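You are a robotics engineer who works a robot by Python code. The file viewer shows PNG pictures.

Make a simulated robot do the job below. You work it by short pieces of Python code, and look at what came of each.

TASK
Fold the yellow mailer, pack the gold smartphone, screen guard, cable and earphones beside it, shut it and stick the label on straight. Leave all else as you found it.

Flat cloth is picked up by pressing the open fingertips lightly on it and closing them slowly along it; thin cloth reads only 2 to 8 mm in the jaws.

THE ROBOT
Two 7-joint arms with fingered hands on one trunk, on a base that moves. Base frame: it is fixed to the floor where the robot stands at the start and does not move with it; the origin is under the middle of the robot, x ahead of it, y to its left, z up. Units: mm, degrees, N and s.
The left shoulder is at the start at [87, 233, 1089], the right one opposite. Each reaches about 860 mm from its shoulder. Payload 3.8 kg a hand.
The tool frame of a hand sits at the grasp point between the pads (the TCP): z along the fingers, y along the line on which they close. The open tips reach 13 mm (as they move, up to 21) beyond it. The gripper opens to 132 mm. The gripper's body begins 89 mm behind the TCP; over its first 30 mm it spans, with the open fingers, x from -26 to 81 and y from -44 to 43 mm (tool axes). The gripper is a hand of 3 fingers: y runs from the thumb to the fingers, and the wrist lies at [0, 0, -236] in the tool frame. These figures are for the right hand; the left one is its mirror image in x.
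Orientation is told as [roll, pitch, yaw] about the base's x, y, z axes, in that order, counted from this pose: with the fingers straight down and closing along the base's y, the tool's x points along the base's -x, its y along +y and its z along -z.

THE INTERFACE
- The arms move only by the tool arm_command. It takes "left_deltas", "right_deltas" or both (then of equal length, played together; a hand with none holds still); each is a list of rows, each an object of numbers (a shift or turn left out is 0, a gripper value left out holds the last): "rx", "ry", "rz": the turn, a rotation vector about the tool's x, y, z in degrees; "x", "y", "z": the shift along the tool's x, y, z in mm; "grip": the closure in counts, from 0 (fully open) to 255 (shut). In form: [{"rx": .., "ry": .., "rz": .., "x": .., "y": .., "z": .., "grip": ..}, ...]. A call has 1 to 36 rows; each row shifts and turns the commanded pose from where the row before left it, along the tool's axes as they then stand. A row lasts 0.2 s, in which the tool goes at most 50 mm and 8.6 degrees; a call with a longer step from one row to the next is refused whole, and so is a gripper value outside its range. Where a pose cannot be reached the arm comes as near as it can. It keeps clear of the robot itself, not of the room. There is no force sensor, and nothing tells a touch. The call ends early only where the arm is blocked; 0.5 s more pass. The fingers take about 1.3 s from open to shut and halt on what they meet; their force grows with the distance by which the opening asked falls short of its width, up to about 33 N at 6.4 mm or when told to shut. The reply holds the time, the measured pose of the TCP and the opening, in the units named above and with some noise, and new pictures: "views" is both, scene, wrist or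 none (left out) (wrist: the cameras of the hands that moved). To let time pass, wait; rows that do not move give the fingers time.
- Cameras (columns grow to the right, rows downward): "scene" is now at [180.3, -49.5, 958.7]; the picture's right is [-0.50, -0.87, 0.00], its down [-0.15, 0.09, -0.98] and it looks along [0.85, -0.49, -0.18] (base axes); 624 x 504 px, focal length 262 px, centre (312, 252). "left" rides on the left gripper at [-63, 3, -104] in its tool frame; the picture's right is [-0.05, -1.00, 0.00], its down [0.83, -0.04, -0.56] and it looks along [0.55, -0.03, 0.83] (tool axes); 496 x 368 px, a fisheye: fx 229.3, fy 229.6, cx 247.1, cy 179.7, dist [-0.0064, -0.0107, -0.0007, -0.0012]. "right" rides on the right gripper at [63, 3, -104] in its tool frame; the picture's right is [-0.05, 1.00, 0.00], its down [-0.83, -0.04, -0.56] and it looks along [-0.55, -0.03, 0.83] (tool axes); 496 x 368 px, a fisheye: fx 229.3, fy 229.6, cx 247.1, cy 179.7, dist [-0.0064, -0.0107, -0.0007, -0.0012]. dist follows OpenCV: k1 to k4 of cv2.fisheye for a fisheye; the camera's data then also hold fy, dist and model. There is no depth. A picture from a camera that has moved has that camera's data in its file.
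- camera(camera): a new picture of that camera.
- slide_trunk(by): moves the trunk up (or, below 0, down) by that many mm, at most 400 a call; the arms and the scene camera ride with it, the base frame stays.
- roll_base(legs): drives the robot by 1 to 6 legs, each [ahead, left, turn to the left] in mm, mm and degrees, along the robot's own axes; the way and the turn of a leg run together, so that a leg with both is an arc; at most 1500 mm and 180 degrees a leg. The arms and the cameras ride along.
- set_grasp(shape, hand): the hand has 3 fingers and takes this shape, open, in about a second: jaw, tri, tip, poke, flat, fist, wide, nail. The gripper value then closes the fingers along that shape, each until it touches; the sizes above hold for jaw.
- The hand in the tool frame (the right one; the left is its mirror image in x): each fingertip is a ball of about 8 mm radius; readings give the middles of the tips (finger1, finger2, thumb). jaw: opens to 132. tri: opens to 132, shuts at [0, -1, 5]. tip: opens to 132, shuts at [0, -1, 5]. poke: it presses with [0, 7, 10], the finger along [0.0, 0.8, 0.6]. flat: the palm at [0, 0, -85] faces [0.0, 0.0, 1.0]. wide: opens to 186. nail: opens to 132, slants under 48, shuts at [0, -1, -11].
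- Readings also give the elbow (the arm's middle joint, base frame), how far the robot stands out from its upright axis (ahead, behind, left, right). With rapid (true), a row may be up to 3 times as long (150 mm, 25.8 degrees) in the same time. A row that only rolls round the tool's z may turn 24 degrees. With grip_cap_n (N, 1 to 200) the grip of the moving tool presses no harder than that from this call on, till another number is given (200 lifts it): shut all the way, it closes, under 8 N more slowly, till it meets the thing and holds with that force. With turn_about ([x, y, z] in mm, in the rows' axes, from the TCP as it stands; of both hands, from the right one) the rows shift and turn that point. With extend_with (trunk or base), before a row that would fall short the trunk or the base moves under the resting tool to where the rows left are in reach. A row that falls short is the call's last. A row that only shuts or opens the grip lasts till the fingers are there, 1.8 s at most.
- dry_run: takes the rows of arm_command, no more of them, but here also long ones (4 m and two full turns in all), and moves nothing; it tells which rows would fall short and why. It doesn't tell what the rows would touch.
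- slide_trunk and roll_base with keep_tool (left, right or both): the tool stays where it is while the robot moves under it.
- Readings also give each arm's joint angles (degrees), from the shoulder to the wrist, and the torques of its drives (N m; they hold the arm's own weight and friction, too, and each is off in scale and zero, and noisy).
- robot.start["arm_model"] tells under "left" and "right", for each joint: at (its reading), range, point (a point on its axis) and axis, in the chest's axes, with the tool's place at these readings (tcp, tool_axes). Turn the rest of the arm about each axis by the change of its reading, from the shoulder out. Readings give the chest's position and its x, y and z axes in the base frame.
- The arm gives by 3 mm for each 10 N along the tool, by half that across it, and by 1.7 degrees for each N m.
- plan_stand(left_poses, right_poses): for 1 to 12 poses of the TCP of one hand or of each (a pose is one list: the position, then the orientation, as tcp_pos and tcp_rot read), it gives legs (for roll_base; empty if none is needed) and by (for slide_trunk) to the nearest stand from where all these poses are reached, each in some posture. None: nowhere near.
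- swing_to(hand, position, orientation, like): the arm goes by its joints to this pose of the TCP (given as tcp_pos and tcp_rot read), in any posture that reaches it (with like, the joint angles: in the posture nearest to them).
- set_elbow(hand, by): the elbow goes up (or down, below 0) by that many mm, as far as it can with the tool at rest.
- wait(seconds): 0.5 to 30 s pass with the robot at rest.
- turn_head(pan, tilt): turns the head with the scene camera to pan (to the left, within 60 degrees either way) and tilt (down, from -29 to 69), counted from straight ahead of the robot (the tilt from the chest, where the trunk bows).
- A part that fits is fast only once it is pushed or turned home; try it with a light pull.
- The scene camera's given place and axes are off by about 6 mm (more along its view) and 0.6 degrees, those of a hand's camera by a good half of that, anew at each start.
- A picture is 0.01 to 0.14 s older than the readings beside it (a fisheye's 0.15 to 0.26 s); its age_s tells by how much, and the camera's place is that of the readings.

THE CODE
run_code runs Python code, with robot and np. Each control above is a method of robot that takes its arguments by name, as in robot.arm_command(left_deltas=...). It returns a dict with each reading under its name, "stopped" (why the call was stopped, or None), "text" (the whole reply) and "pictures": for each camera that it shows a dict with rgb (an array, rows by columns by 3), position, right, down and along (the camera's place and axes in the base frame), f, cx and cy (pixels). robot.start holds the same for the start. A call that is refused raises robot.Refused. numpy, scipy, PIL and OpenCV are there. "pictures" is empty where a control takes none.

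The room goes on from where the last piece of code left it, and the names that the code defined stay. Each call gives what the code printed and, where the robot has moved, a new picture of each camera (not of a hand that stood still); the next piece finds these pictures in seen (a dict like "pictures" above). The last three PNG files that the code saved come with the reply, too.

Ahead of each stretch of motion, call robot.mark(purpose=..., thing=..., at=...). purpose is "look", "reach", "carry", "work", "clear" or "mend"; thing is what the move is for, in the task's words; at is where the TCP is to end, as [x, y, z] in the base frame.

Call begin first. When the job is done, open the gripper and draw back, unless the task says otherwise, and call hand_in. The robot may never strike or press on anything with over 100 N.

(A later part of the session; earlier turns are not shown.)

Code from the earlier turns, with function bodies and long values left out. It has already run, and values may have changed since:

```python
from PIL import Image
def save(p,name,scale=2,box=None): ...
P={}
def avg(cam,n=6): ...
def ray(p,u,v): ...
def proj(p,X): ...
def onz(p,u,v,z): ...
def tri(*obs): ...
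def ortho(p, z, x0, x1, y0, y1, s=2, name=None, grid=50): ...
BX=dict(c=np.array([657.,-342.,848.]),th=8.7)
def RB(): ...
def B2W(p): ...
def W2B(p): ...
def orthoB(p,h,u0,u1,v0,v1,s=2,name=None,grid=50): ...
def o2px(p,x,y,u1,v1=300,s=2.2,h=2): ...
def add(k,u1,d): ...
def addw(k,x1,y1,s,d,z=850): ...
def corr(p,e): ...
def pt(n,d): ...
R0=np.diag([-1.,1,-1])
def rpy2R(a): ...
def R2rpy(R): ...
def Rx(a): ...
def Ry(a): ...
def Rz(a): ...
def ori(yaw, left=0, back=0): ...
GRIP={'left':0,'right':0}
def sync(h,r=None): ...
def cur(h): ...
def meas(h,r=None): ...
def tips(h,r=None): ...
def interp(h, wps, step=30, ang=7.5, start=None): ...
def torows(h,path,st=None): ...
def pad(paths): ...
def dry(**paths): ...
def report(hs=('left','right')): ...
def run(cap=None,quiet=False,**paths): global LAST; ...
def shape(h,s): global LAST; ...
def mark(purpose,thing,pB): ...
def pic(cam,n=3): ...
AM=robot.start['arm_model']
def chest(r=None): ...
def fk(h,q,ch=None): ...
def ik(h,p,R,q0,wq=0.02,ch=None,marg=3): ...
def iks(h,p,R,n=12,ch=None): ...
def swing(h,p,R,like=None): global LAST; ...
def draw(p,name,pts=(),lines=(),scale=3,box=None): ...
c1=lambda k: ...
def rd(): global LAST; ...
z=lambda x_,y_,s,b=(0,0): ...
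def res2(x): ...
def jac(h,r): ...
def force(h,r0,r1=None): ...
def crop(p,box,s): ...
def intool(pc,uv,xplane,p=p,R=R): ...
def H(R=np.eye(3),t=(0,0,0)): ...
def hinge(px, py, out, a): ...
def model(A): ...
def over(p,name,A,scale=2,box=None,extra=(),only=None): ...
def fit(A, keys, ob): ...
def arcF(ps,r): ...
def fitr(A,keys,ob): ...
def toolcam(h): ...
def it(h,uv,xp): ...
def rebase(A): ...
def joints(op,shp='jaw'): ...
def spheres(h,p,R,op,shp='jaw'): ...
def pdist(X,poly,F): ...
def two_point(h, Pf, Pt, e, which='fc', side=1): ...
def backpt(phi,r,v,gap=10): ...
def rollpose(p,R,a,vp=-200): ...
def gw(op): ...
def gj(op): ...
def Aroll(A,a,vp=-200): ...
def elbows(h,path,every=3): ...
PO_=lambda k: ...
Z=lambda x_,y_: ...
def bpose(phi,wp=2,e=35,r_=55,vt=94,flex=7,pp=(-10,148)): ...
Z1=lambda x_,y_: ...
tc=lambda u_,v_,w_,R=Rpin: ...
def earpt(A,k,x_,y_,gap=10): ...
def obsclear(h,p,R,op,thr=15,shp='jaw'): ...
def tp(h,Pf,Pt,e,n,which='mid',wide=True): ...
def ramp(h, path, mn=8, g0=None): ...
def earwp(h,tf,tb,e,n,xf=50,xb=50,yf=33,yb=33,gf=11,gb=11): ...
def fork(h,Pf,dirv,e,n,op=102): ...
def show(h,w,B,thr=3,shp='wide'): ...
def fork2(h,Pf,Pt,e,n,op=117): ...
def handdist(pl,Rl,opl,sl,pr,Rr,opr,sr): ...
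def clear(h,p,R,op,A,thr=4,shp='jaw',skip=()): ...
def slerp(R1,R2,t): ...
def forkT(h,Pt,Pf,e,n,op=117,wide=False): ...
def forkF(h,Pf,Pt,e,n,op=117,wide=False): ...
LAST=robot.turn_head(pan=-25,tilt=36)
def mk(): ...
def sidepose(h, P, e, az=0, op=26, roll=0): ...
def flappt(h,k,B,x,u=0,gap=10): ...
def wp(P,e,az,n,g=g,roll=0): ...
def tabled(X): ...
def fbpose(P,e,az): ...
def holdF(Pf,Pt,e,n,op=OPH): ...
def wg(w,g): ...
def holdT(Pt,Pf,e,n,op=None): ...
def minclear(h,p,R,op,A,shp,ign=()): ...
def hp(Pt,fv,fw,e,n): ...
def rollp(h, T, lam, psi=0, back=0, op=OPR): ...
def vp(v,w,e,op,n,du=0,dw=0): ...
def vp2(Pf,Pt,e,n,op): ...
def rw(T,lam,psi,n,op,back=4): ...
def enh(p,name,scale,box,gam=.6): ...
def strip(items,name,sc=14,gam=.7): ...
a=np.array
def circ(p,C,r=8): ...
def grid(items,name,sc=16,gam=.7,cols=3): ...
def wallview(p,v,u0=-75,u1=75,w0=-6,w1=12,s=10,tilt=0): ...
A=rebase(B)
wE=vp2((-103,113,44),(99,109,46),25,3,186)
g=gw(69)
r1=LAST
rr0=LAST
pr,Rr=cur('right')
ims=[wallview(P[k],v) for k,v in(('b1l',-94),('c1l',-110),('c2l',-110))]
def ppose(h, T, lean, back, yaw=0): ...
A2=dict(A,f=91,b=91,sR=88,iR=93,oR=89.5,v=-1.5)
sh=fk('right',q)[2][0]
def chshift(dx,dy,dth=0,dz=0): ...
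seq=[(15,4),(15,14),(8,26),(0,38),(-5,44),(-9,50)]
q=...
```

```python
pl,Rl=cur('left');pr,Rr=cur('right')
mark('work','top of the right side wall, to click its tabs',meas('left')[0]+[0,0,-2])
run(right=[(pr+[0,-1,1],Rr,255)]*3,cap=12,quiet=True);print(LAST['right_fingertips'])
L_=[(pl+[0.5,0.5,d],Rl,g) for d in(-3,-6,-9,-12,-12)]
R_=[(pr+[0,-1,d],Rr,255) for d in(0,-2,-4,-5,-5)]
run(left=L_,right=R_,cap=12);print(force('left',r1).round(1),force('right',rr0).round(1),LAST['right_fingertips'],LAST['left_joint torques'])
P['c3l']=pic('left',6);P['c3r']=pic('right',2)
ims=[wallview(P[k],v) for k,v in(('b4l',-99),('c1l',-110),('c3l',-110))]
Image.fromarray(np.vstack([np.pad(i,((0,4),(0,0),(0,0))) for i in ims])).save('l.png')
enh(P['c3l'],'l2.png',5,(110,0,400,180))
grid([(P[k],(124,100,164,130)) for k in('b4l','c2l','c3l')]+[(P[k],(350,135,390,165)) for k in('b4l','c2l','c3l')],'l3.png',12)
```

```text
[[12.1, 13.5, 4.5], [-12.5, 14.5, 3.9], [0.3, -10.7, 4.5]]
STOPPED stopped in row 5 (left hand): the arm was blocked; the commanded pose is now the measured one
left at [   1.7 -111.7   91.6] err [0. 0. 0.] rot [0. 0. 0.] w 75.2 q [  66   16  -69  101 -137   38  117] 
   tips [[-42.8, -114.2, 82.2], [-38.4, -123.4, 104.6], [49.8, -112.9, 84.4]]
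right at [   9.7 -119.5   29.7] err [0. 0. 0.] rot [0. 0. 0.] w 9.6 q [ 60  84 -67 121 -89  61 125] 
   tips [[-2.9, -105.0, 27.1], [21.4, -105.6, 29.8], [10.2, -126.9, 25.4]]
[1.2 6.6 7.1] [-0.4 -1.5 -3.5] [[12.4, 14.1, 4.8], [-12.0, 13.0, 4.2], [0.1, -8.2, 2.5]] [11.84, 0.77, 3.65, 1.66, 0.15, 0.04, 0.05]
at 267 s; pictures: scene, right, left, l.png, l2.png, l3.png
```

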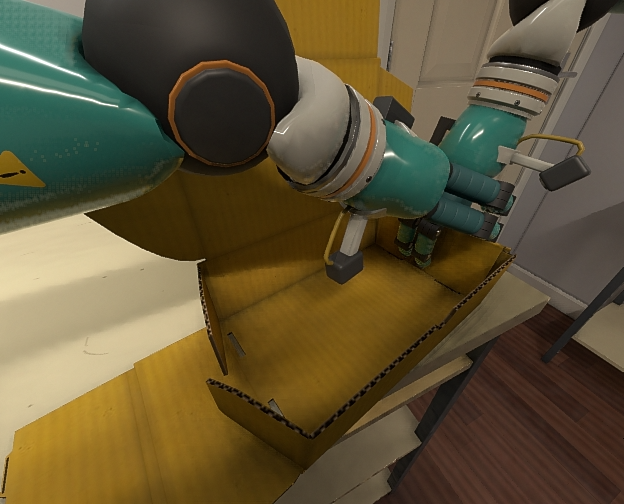

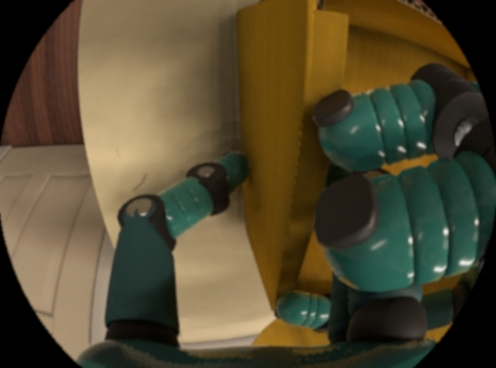

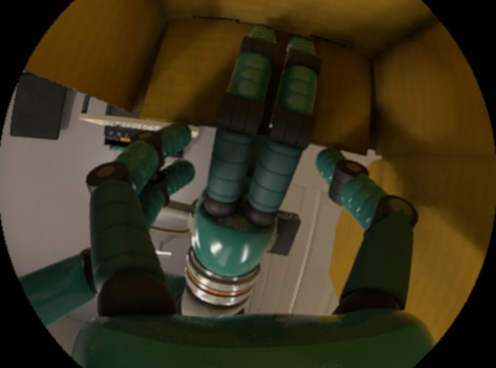

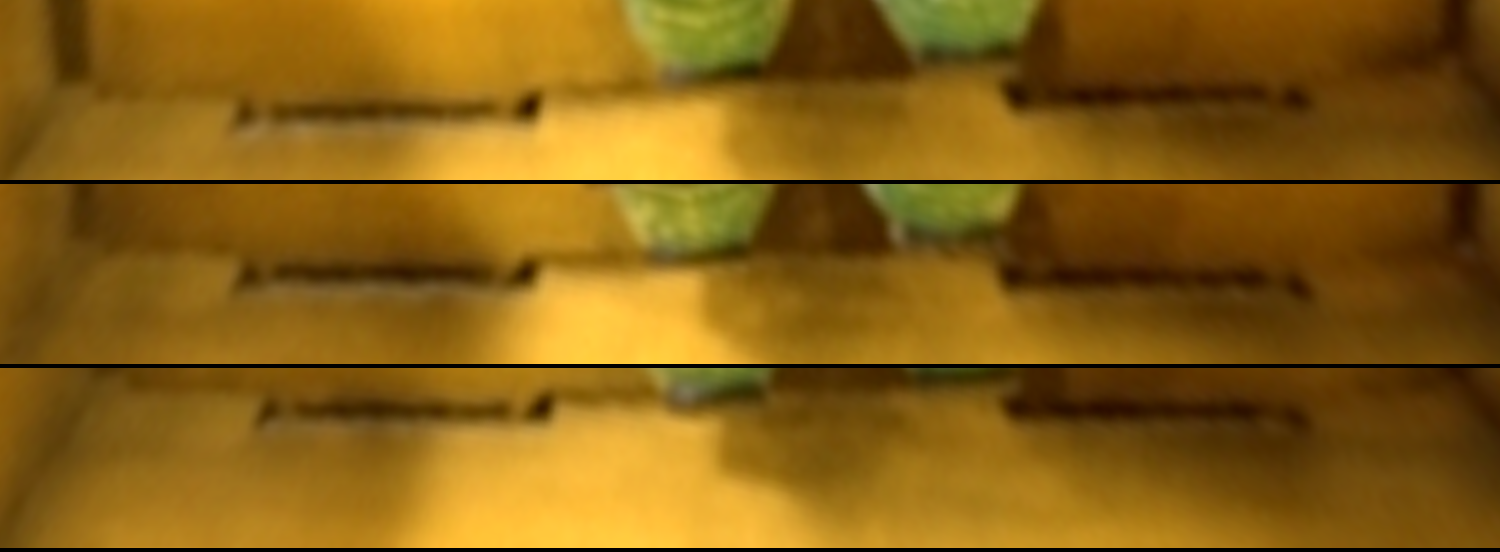

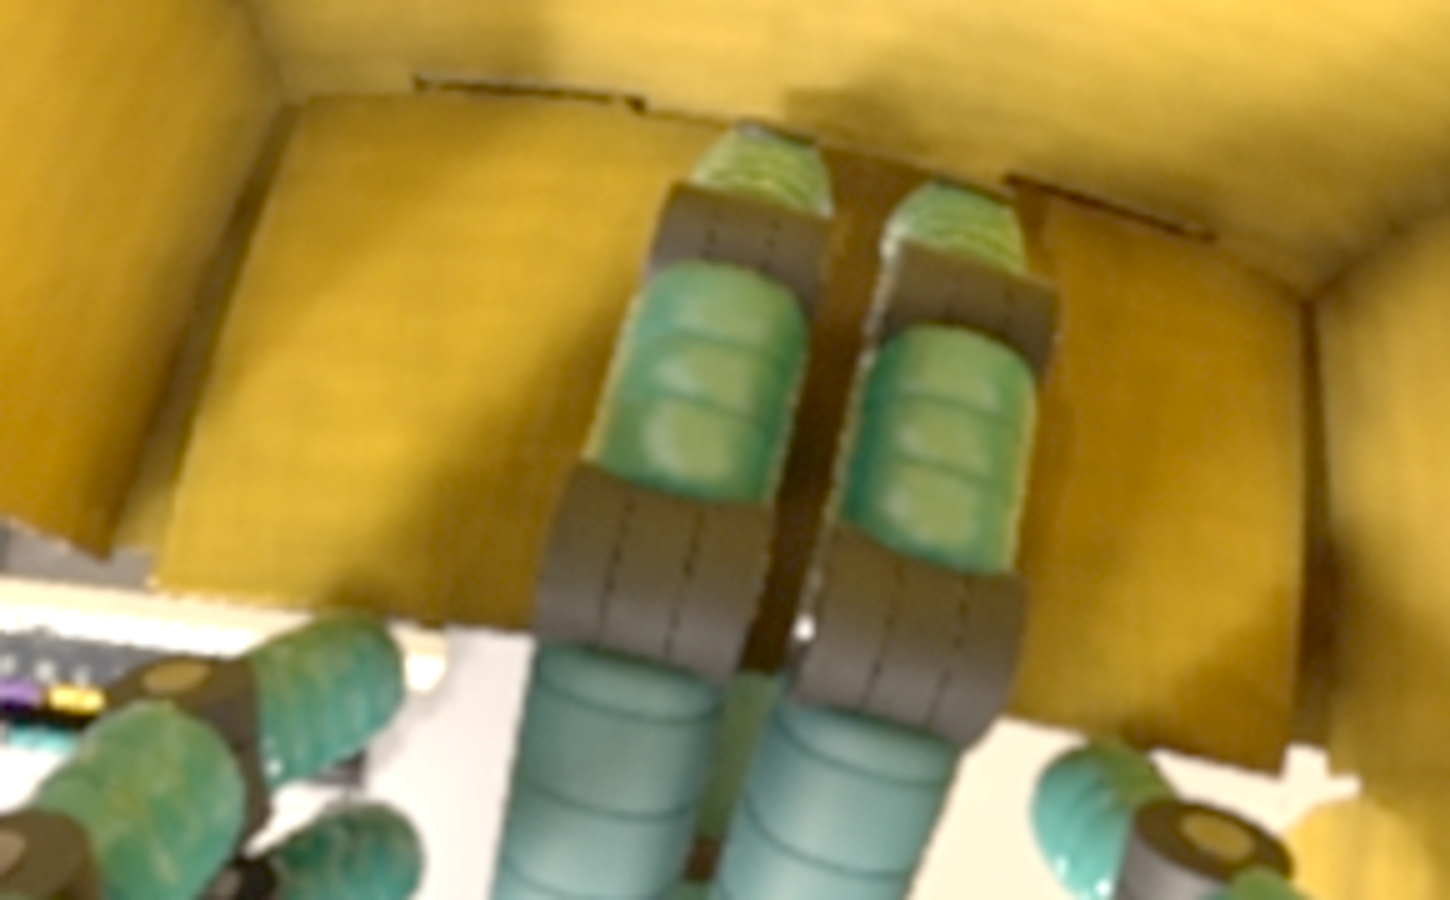

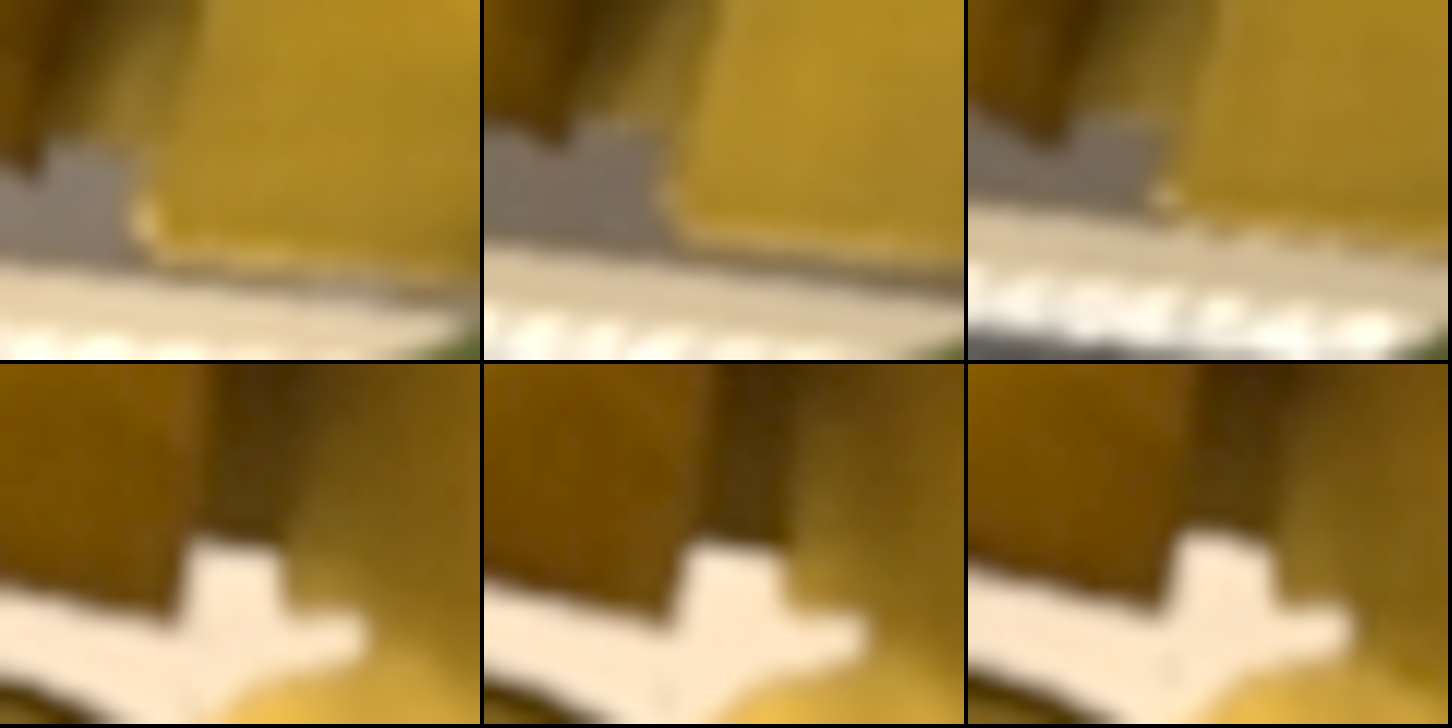

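```python
pl,Rl=cur('left');pr,Rr=cur('right');g=GRIP['left']
R_=[(pr+[0,1,-3],Rr,255),(pr+[0,2,-6],Rr,255),(pr+[0,2,-6],Rr,gj(22)),(pr+[0,2,-6],Rr,gj(22)),(pr+[0,2,-6],Rr,gj(22))]
L_=[(pl+[0,1,-3],Rl,g),(pl+[0,2,-8],Rl,g)]
run(left=L_,right=R_,cap=200);print(force('left',r1).round(1),force('right',rr0).round(1),LAST['right_fingertips'])
P['c4l']=pic('left',6);P['c4r']=pic('right',2)
ims=[wallview(P[k],v) for k,v in(('c1l',-110),('c2l',-108),('c4l',-111))]
Image.fromarray(np.vstack([np.pad(i,((0,4),(0,0),(0,0))) for i in ims])).save('l.png')
enh(P['c4l'],'l2.png',5,(110,0,400,180))
```

```text
left at [   0.7 -110.4   87.8] err [-1.  -0.7  4.2] rot [-0.3 -0.  -0.1] w 69.2 q [  65   16  -69  100 -137   37  117] 
   tips [[-44.2, -110.7, 79.7], [-39.4, -122.0, 100.9], [43.5, -112.4, 82.1]]
right at [   7.5 -115.4   27.5] err [-2.2  2.1  3.8] rot [-0.1 -0.3 -0.1] w 24.9 q [ 60  83 -68 121 -90  61 126] 
   tips [[-4.7, -94.1, 26.4], [19.2, -92.2, 28.5], [8.8, -134.2, 19.5]]
[-0.4  3.7  7.4] [-0.4  0.6  1.7] [[11.7, 21.1, 4.8], [-12.3, 22.2, 5.5], [0.0, -20.1, 3.5]]
at 270 s; pictures: scene, right, left, l.png, l2.png
```

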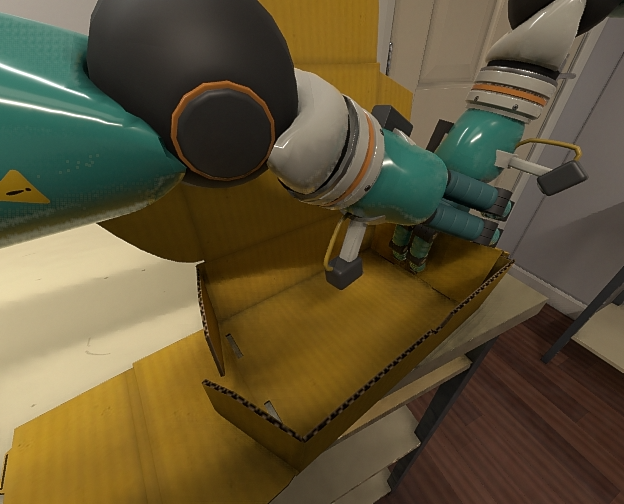

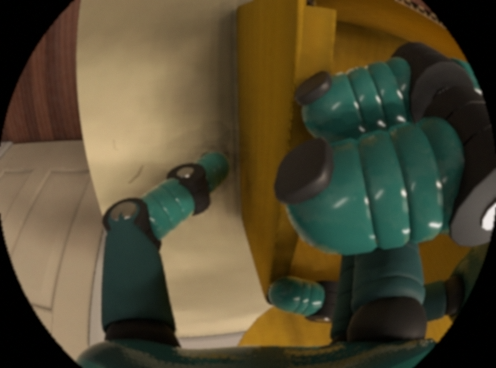

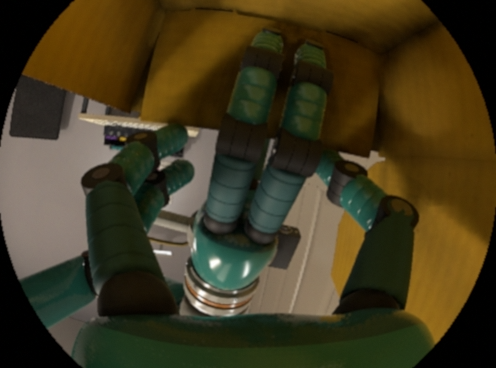

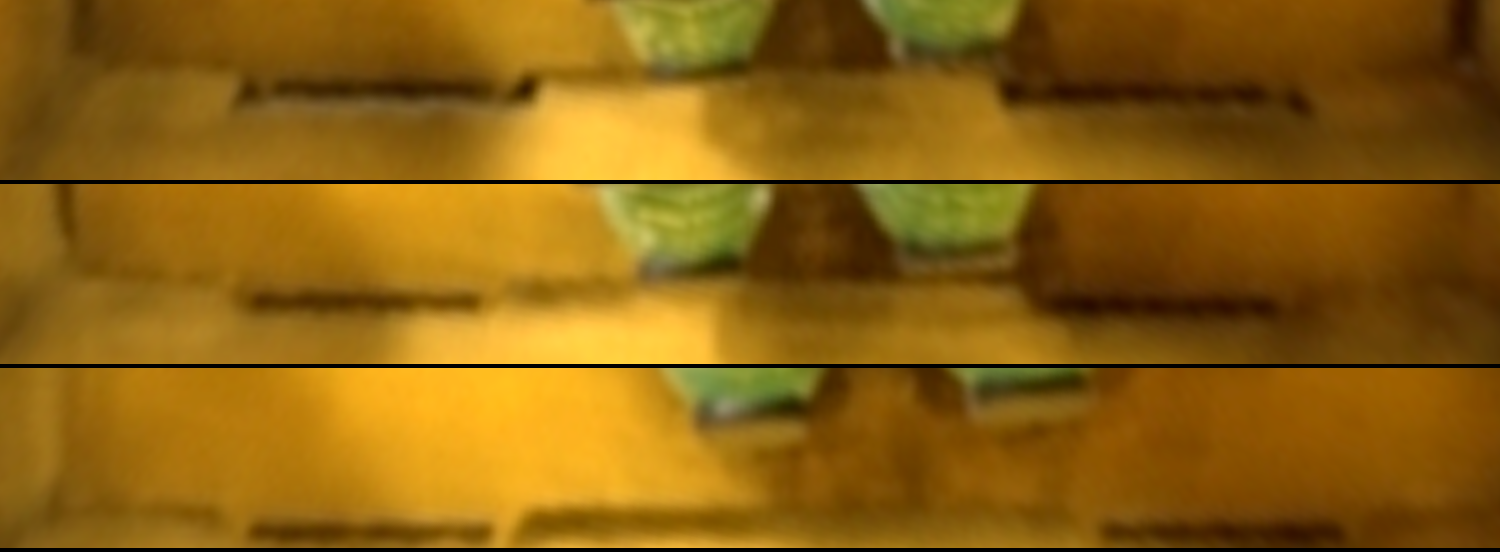

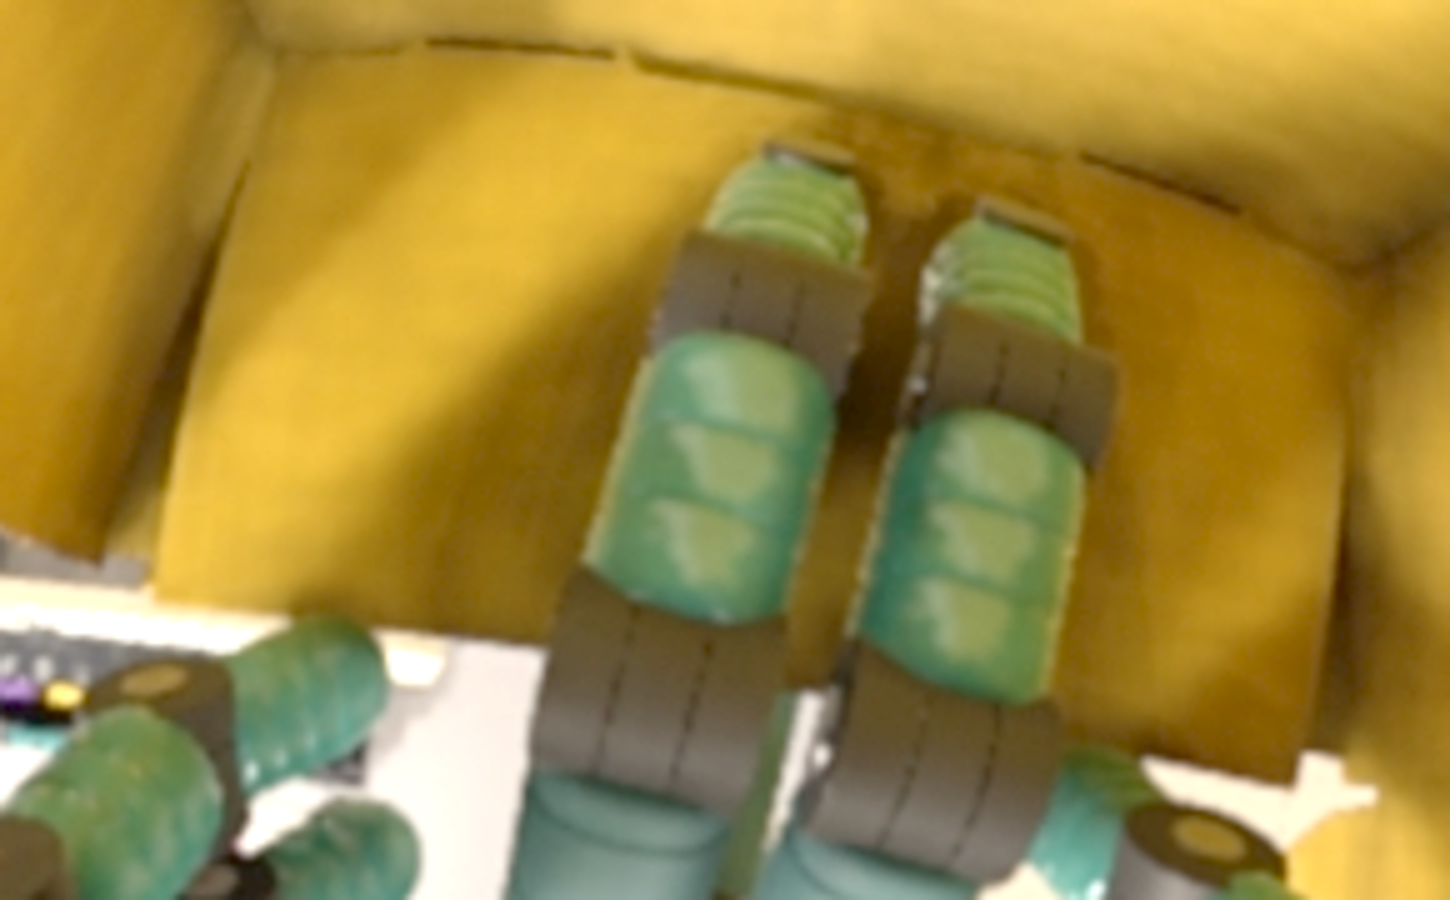

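```python
def edgey(p,x,y0,y1):
    # last row (downward) at which the blue channel rises from card to the white background
    b=p['rgb'][y0:y1,x,2].astype(float);lo=b[:3].mean();hi=b.max();t=(lo+hi)/2;i=int(np.argmax(b>t));return y0+i-1+(t-b[i-1])/(b[i]-b[i-1])
for k,F_ in[('a3l',0),('a4l',15),('a5l',20),('a9l',26),('b0l',26),('b1l',24),('b2l',24),('b3l',40),('b4l',49),('b5l',38),('b6l',0),('b7l',0),('c1l',48),('c2l',37),('c3l',7),('c4l',7)]:
    p=P[k];b=p['rgb'][130:165,350:385,2].astype(float)
    ys=np.array([edgey(p,x,135,163) for x in range(352,380)]);i=int(np.argmin(ys[8:]))+8
    j=i
    while ys[j]<ys[i]+3: j-=1
    xs=np.arange(352,380)
    top=np.polyfit(xs[j-8:j-1],ys[j-8:j-1],1);xe=xs[i]+1
    # heights on the planes of the wall's top corner and of the ear
    o=W2B(p['position'])
    print(k,F_,'cam w',o[2].round(1),'ear y',ys[i:i+3].mean().round(2),'wall y',np.polyval(top,xs[j]).round(2),'diff',(np.polyval(top,xe)-ys[i:i+3].mean()).round(2),'x',xs[j],'gap px',int((ys[i-2:]<ys[i]+2.5).sum()))
```

```text
a3l 0 cam w 92.6 ear y 151.42 wall y 162.67 diff 12.86 x 374 gap px 4
a4l 15 cam w 97.8 ear y 146.47 wall y 157.42 diff 11.81 x 366 gap px 11
a5l 20 cam w 96.2 ear y 146.86 wall y 156.55 diff 9.57 x 368 gap px 11
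a9l 26 cam w 94.6 ear y 149.25 wall y 157.13 diff 8.81 x 365 gap px 8
b0l 26 cam w 94.1 ear y 149.42 wall y 157.13 diff 8.39 x 366 gap px 8
b1l 24 cam w 93.8 ear y 149.21 wall y 157.08 diff 8.53 x 366 gap px 8
b2l 24 cam w 93.7 ear y 149.58 wall y 157.22 diff 8.36 x 366 gap px 8
b3l 40 cam w 94.0 ear y 149.97 wall y 156.57 diff 7.37 x 367 gap px 8
b4l 49 cam w 89.8 ear y 149.87 wall y 156.54 diff 7.2 x 365 gap px 7
b5l 38 cam w 92.1 ear y 150.07 wall y 156.88 diff 7.72 x 365 gap px 8
b6l 0 cam w 104.9 ear y 139.88 wall y 147.01 diff 8.01 x 366 gap px 8
Traceback (most recent call last):
  File "code192", line 11, in <module>
    top=np.polyfit(xs[j-8:j-1],ys[j-8:j-1],1);xe=xs[i]+1
TypeError: expected non-empty vector for x
at 270 s; pictures: none, as the robot has not moved
```

```python
for k,F_ in[('c1l',48),('c2l',37),('c3l',7),('c4l',7)]:
    p=P[k]
    ys=np.array([edgey(p,x,135,163) for x in range(350,380)]);i=int(np.argmin(ys[14:]))+14
    j=i
    while ys[j]<ys[i]+3: j-=1
    xs=np.arange(350,380)
    top=np.polyfit(xs[j-8:j-1],ys[j-8:j-1],1);xe=xs[i]+1
    o=W2B(p['position'])
    print(k,F_,'cam w',o[2].round(1),'ear y',ys[i:i+3].mean().round(2),'wall y',np.polyval(top,xs[j]).round(2),'diff',(np.polyval(top,xe)-ys[i:i+3].mean()).round(2),'x',xs[j],'gap px',int((ys[i-2:]<ys[i]+2.5).sum()))
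# back end of the spine as the right camera sees it
grid([(P['b9r'],(255,290,305,325)),(P['c0r'],(255,290,305,325)),(P['a7r'],(255,280,305,315)),(P['b7r'],(235,290,285,325)),(P['c4r'],(250,285,300,320)),(P['b8s'],(480,230,530,265))],'r.png',10,gam=.8)
grid([(P[k],(490,235,525,270)) for k in('b9s',)]+[(P['b6s'],(482,245,517,280)),(P['b7s'],(488,242,523,277))],'s.png',14,gam=.8)
```

```text
c1l 48 cam w 91.2 ear y 150.17 wall y 157.6 diff 8.18 x 367 gap px 8
c2l 37 cam w 91.6 ear y 149.87 wall y 156.85 diff 7.61 x 366 gap px 8
c3l 7 cam w 92.8 ear y 148.97 wall y 155.71 diff 7.61 x 366 gap px 8
c4l 7 cam w 87.8 ear y 150.27 wall y 157.8 diff 8.02 x 369 gap px 8
at 270 s; pictures: r.png, s.png
```

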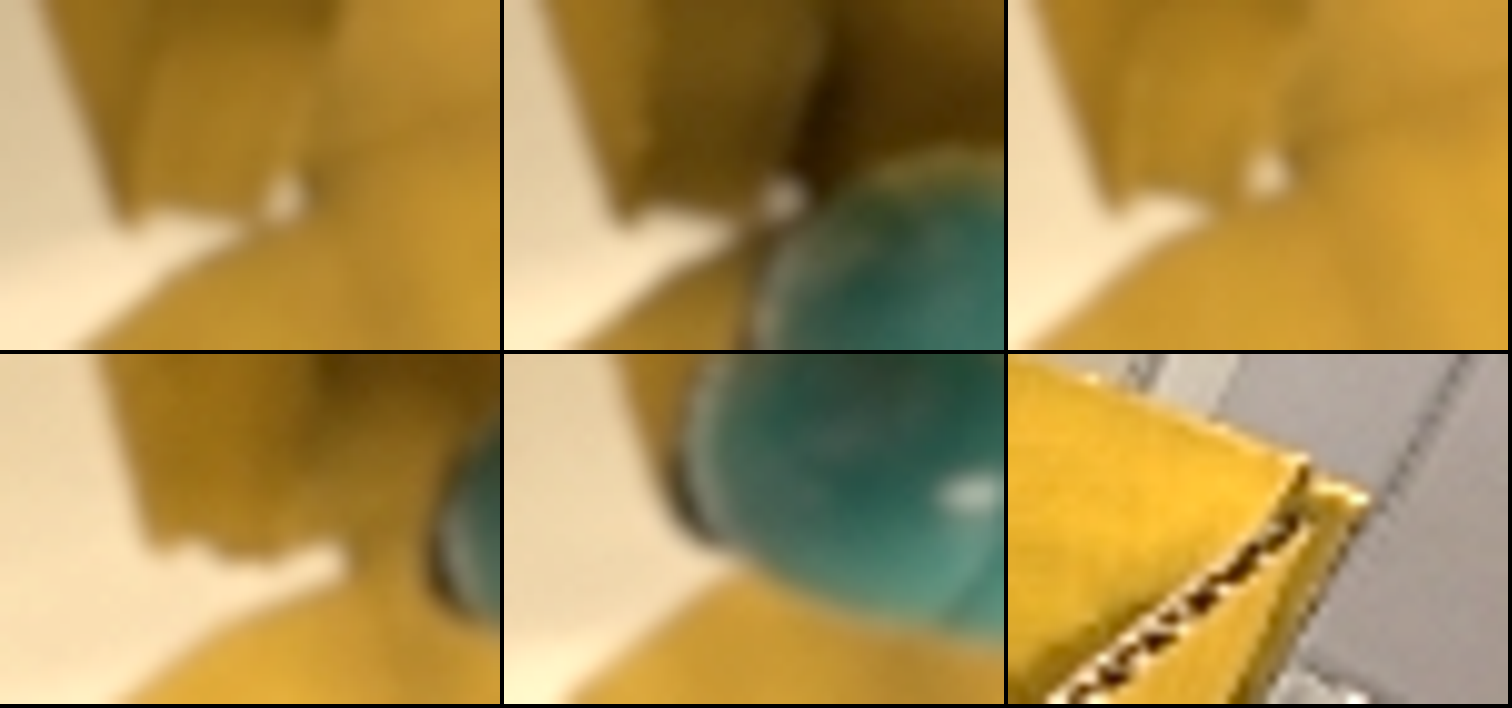

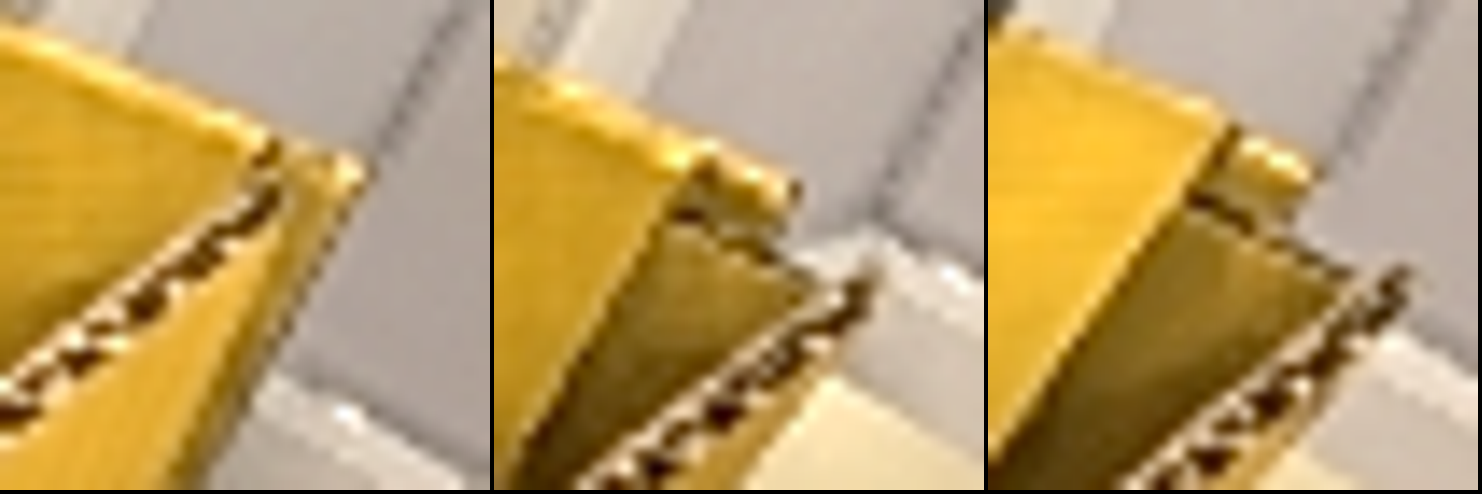

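```python
pl,Rl=cur('left');pr,Rr=cur('right');g=gw(69)
pm,Rm=meas('right')
R2=Rx(4)@Rr
mark('mend','right inner wall of the yellow mailer',pm+[0,-1,16])
run(left=[(pl+[0,0,-7],Rl,g)]*4,right=interp('right',[(pr+[0,-1,2],Rr,gj(22),1),(pr+[1,-2,17],R2,gj(22),3)]),cap=200)
S=pic('scene',2);P['c5s']=S;save(S,'s.png',2)
```

```text
left at [  -1.4 -111.4   88.3] err [-3.1 -1.7 11.7] rot [-1.   0.2 -0.4] w 68.6 q [  64   16  -69  100 -137   36  116] 
   tips [[-44.5, -112.0, 80.2], [-41.5, -122.6, 101.6], [42.3, -112.6, 80.7]]
right at [   9.3 -118.1   44.7] err [-1.3  1.5  4. ] rot [ 0.2 -0.3  0.1] w 24.8 q [ 59  86 -66 120 -83  60 120] 
   tips [[-2.9, -96.7, 45.2], [21.0, -97.4, 46.5], [10.7, -136.1, 35.4]]
at 272 s; pictures: scene, right, s.png
```

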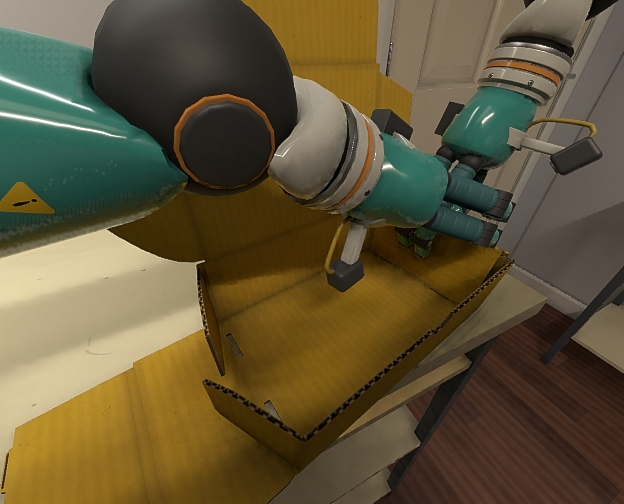

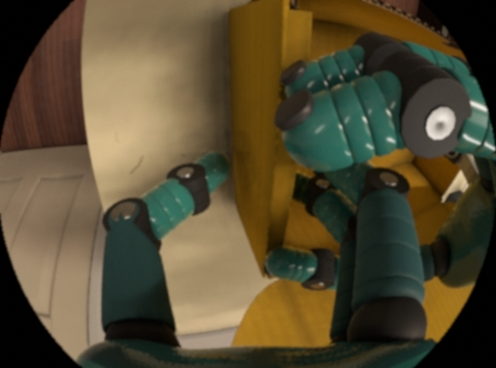

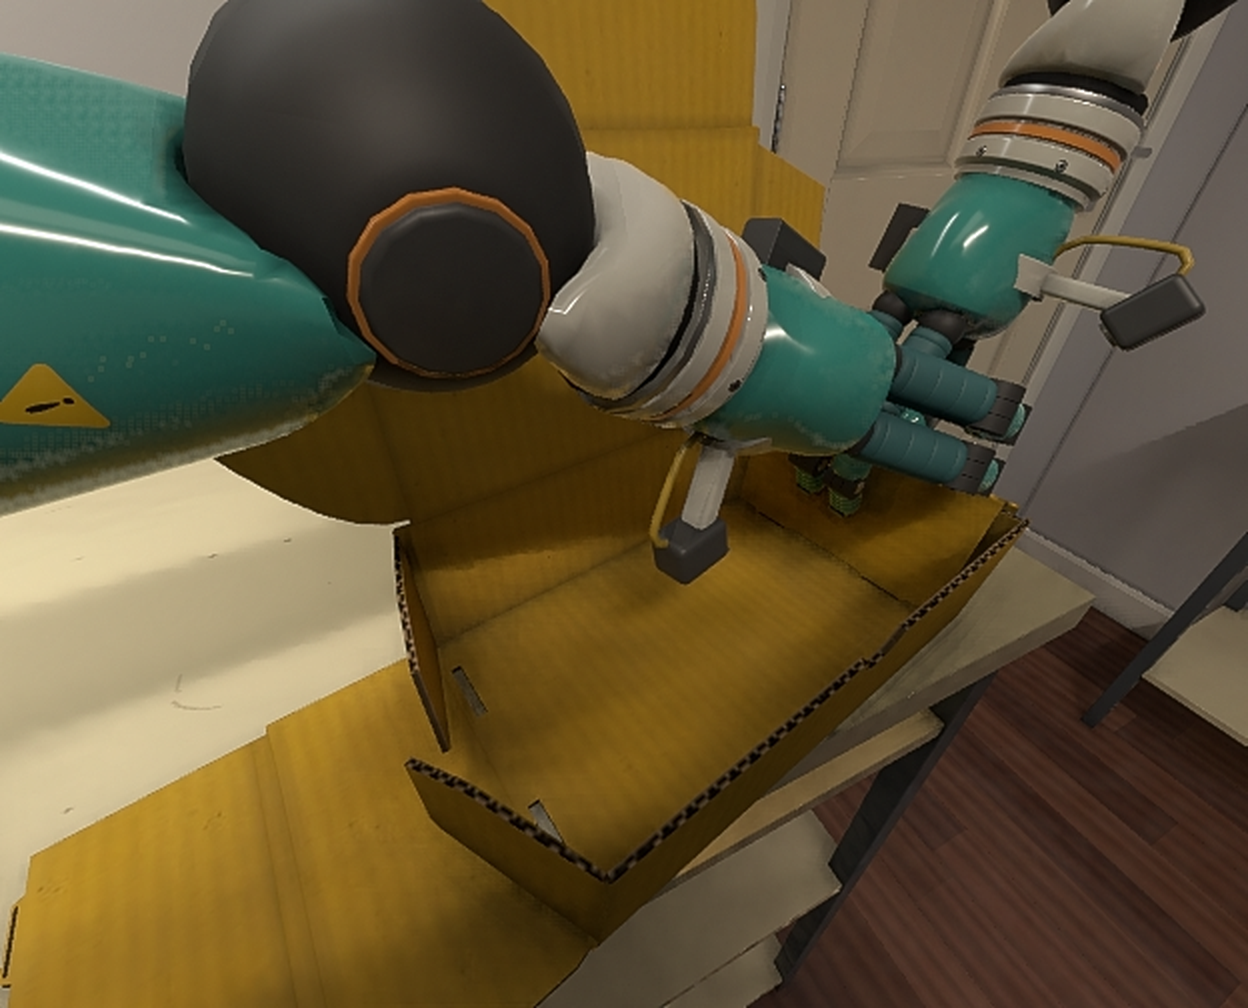

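```python
ob=[(S,'base',(-24,108.9),a([534,802])/2),(S,'base',(52,108.9),a([458,668])/2),(S,'base',(24,108.9),a([483,714])/2),(S,'f',(69.7,-113.3),a([610,878])/2),(S,'oL',(70.5,-72),a([267,727])/2),(S,'f',(69.7,113.3),a([1027,522])/2),(S,'b',(69.7,113.3),a([398,527])/2),
(S,'lid',(140,-105.5),a([758,125])/2),(S,'efL',(67.5,51),a([411,763])/2),(S,'ebL',(67.5,-51),a([411,665])/2)]
B=fit(dict(A,f=83,b=83,sR=88,iR=80),['u','v','th','f','b','efL','ebL'],ob)
A=rebase(B);print(BX);report()
pl,Rl=cur('left');pr,Rr=cur('right')
EL=np.array([-2.5,-.5,0.5])
wE=vp2((-103,113,46),(99,109,48),25,3,186);show('left',wE,A,5,'wide')
W=[(pl+[0,3,22],Rl,g,2),(np.array([2,-40,116.]),Rl,g,2),(np.array([2,80,124.]),Rl,g,3),(np.array([2,178,116.]),slerp(Rl,wE[1],.5),gw(110),3),(wE[0]+[3,62,30],wE[1],gw(186),2),(wE[0]+[3,25,8],wE[1],gw(186),2),(wE[0]-EL,wE[1],gw(186),2)]
PL=interp('left',W)
for w in PL: op=186*(1-w[2]/255);c=clear('left',w[0]+EL,w[1],op,A,4,'wide');c and print(w[0].round(),round(op),c)
e0=wE[0]-EL
PL2=PL+[(e0+[0,0,0],wE[1],gw(168)),(e0+[1,0,0],wE[1],gw(146))]+[(e0+[1,0,0],wE[1],gw(146))]*5
run(right=[(pr+[0,1,0],Rr,255),(pr+[0,1.5,0],Rr,255),(pr+[0,1.5,0],Rr,255)],cap=13);print(LAST['right_fingertips'])
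mark('mend','front and back walls of the yellow mailer, to hold both upright',wE[0])
run(left=PL2,cap=200);report(['right']);print(LAST['left_fingertips'],LAST['right_fingertips'])
S=pic('scene',3);P['c6s']=S;P['c6r']=pic('right',3)
over(S,'s.png',dict(A,f=91,b=91,sR=85,iR=96),2);enh(P['c6r'],'r.png',4,(120,0,496,330))
```

```text
{'u': 0.9, 'v': -2.5, 'th': -0.2, 'f': 82.6, 'b': 84.1, 'efL': 64.6, 'ebL': 75.0} res [ 1.2  0.3  0.3 -0.   0.2 -1.6 -0.2  0.1  0.8 -0.2  2.8 -1.9 -2.1  1.  -0.9  0.9 -3.  -1.3  0.3  4.3]
{'c': array([ 566.2, -462.7,  849.3]), 'th': np.float64(18.797024131727262)}
left at [  -2.  -108.9   88.3] err [-3.1 -1.7 11.7] rot [-1.   0.2 -0.4] w 68.6 q [  64   16  -69  100 -137   36  116] 
   tips [[-45.0, -109.7, 80.2], [-42.0, -120.3, 101.6], [41.7, -110.0, 80.7]]
right at [   8.8 -115.6   44.7] err [-1.3  1.5  4. ] rot [ 0.2 -0.3  0.1] w 24.8 q [ 59  86 -66 120 -83  60 120] 
   tips [[-3.6, -94.3, 45.2], [20.4, -94.9, 46.5], [10.2, -133.6, 35.4]]
TCP [-2. 99. 42.] fc [-104.  118.   35.] fb [-104.  108.   57.] th [100. 109.  48.] op 186 {} {}
[   1. -106.   88.] 69 {'fctip:efR': 2, 'thtip:ebR': 3, 'thtip:oR': 4, 'fctip:sR': -2, 'fcL0:sR': 3, 'thtip:sR': -2, 'thL0:sR': 3, 'fctip:iR': -2, 'fcL0:iR': 3, 'thtip:iR': -1, 'thL0:iR': 3}
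right at [   7.9 -115.1   44.4] err [-2.3  0.4  3.7] rot [ 0.1 -0.2  0. ] w 12.6 q [ 59  86 -66 120 -83  60 120] 
   tips [[-4.6, -98.1, 44.6], [19.5, -97.5, 46.9], [8.7, -122.8, 38.8]]
[[12.0, 17.0, 3.8], [-12.2, 17.0, 4.0], [-0.1, -9.0, 3.1]]
left at [  2.3 100.8  45.2] err [1.  1.  4.2] rot [ 0.1 -0.2  0.2] w 140.8 q [  46   51  -70  126 -134   22   97] 
   tips [[-75.8, 102.8, 32.2], [-76.8, 95.2, 54.1], [85.7, 100.5, 47.3]]
right at [   8.4 -115.7   43.4] err [-1.7 -0.1  2.7] rot [-0.  -0.2 -0. ] w 10.9 q [ 59  86 -66 120 -83  60 120] 
   tips [[-3.3, -99.1, 42.2], [20.0, -100.0, 46.0], [8.7, -121.8, 38.3]]
[[-11.1, 78.3, 4.4], [11.9, 78.9, 2.0], [0.4, -83.4, -1.5]] [[11.4, 16.1, 5.0], [-12.1, 15.1, 3.3], [0.4, -7.4, 3.0]]
at 280 s; pictures: scene, right, left, s.png, r.png
```

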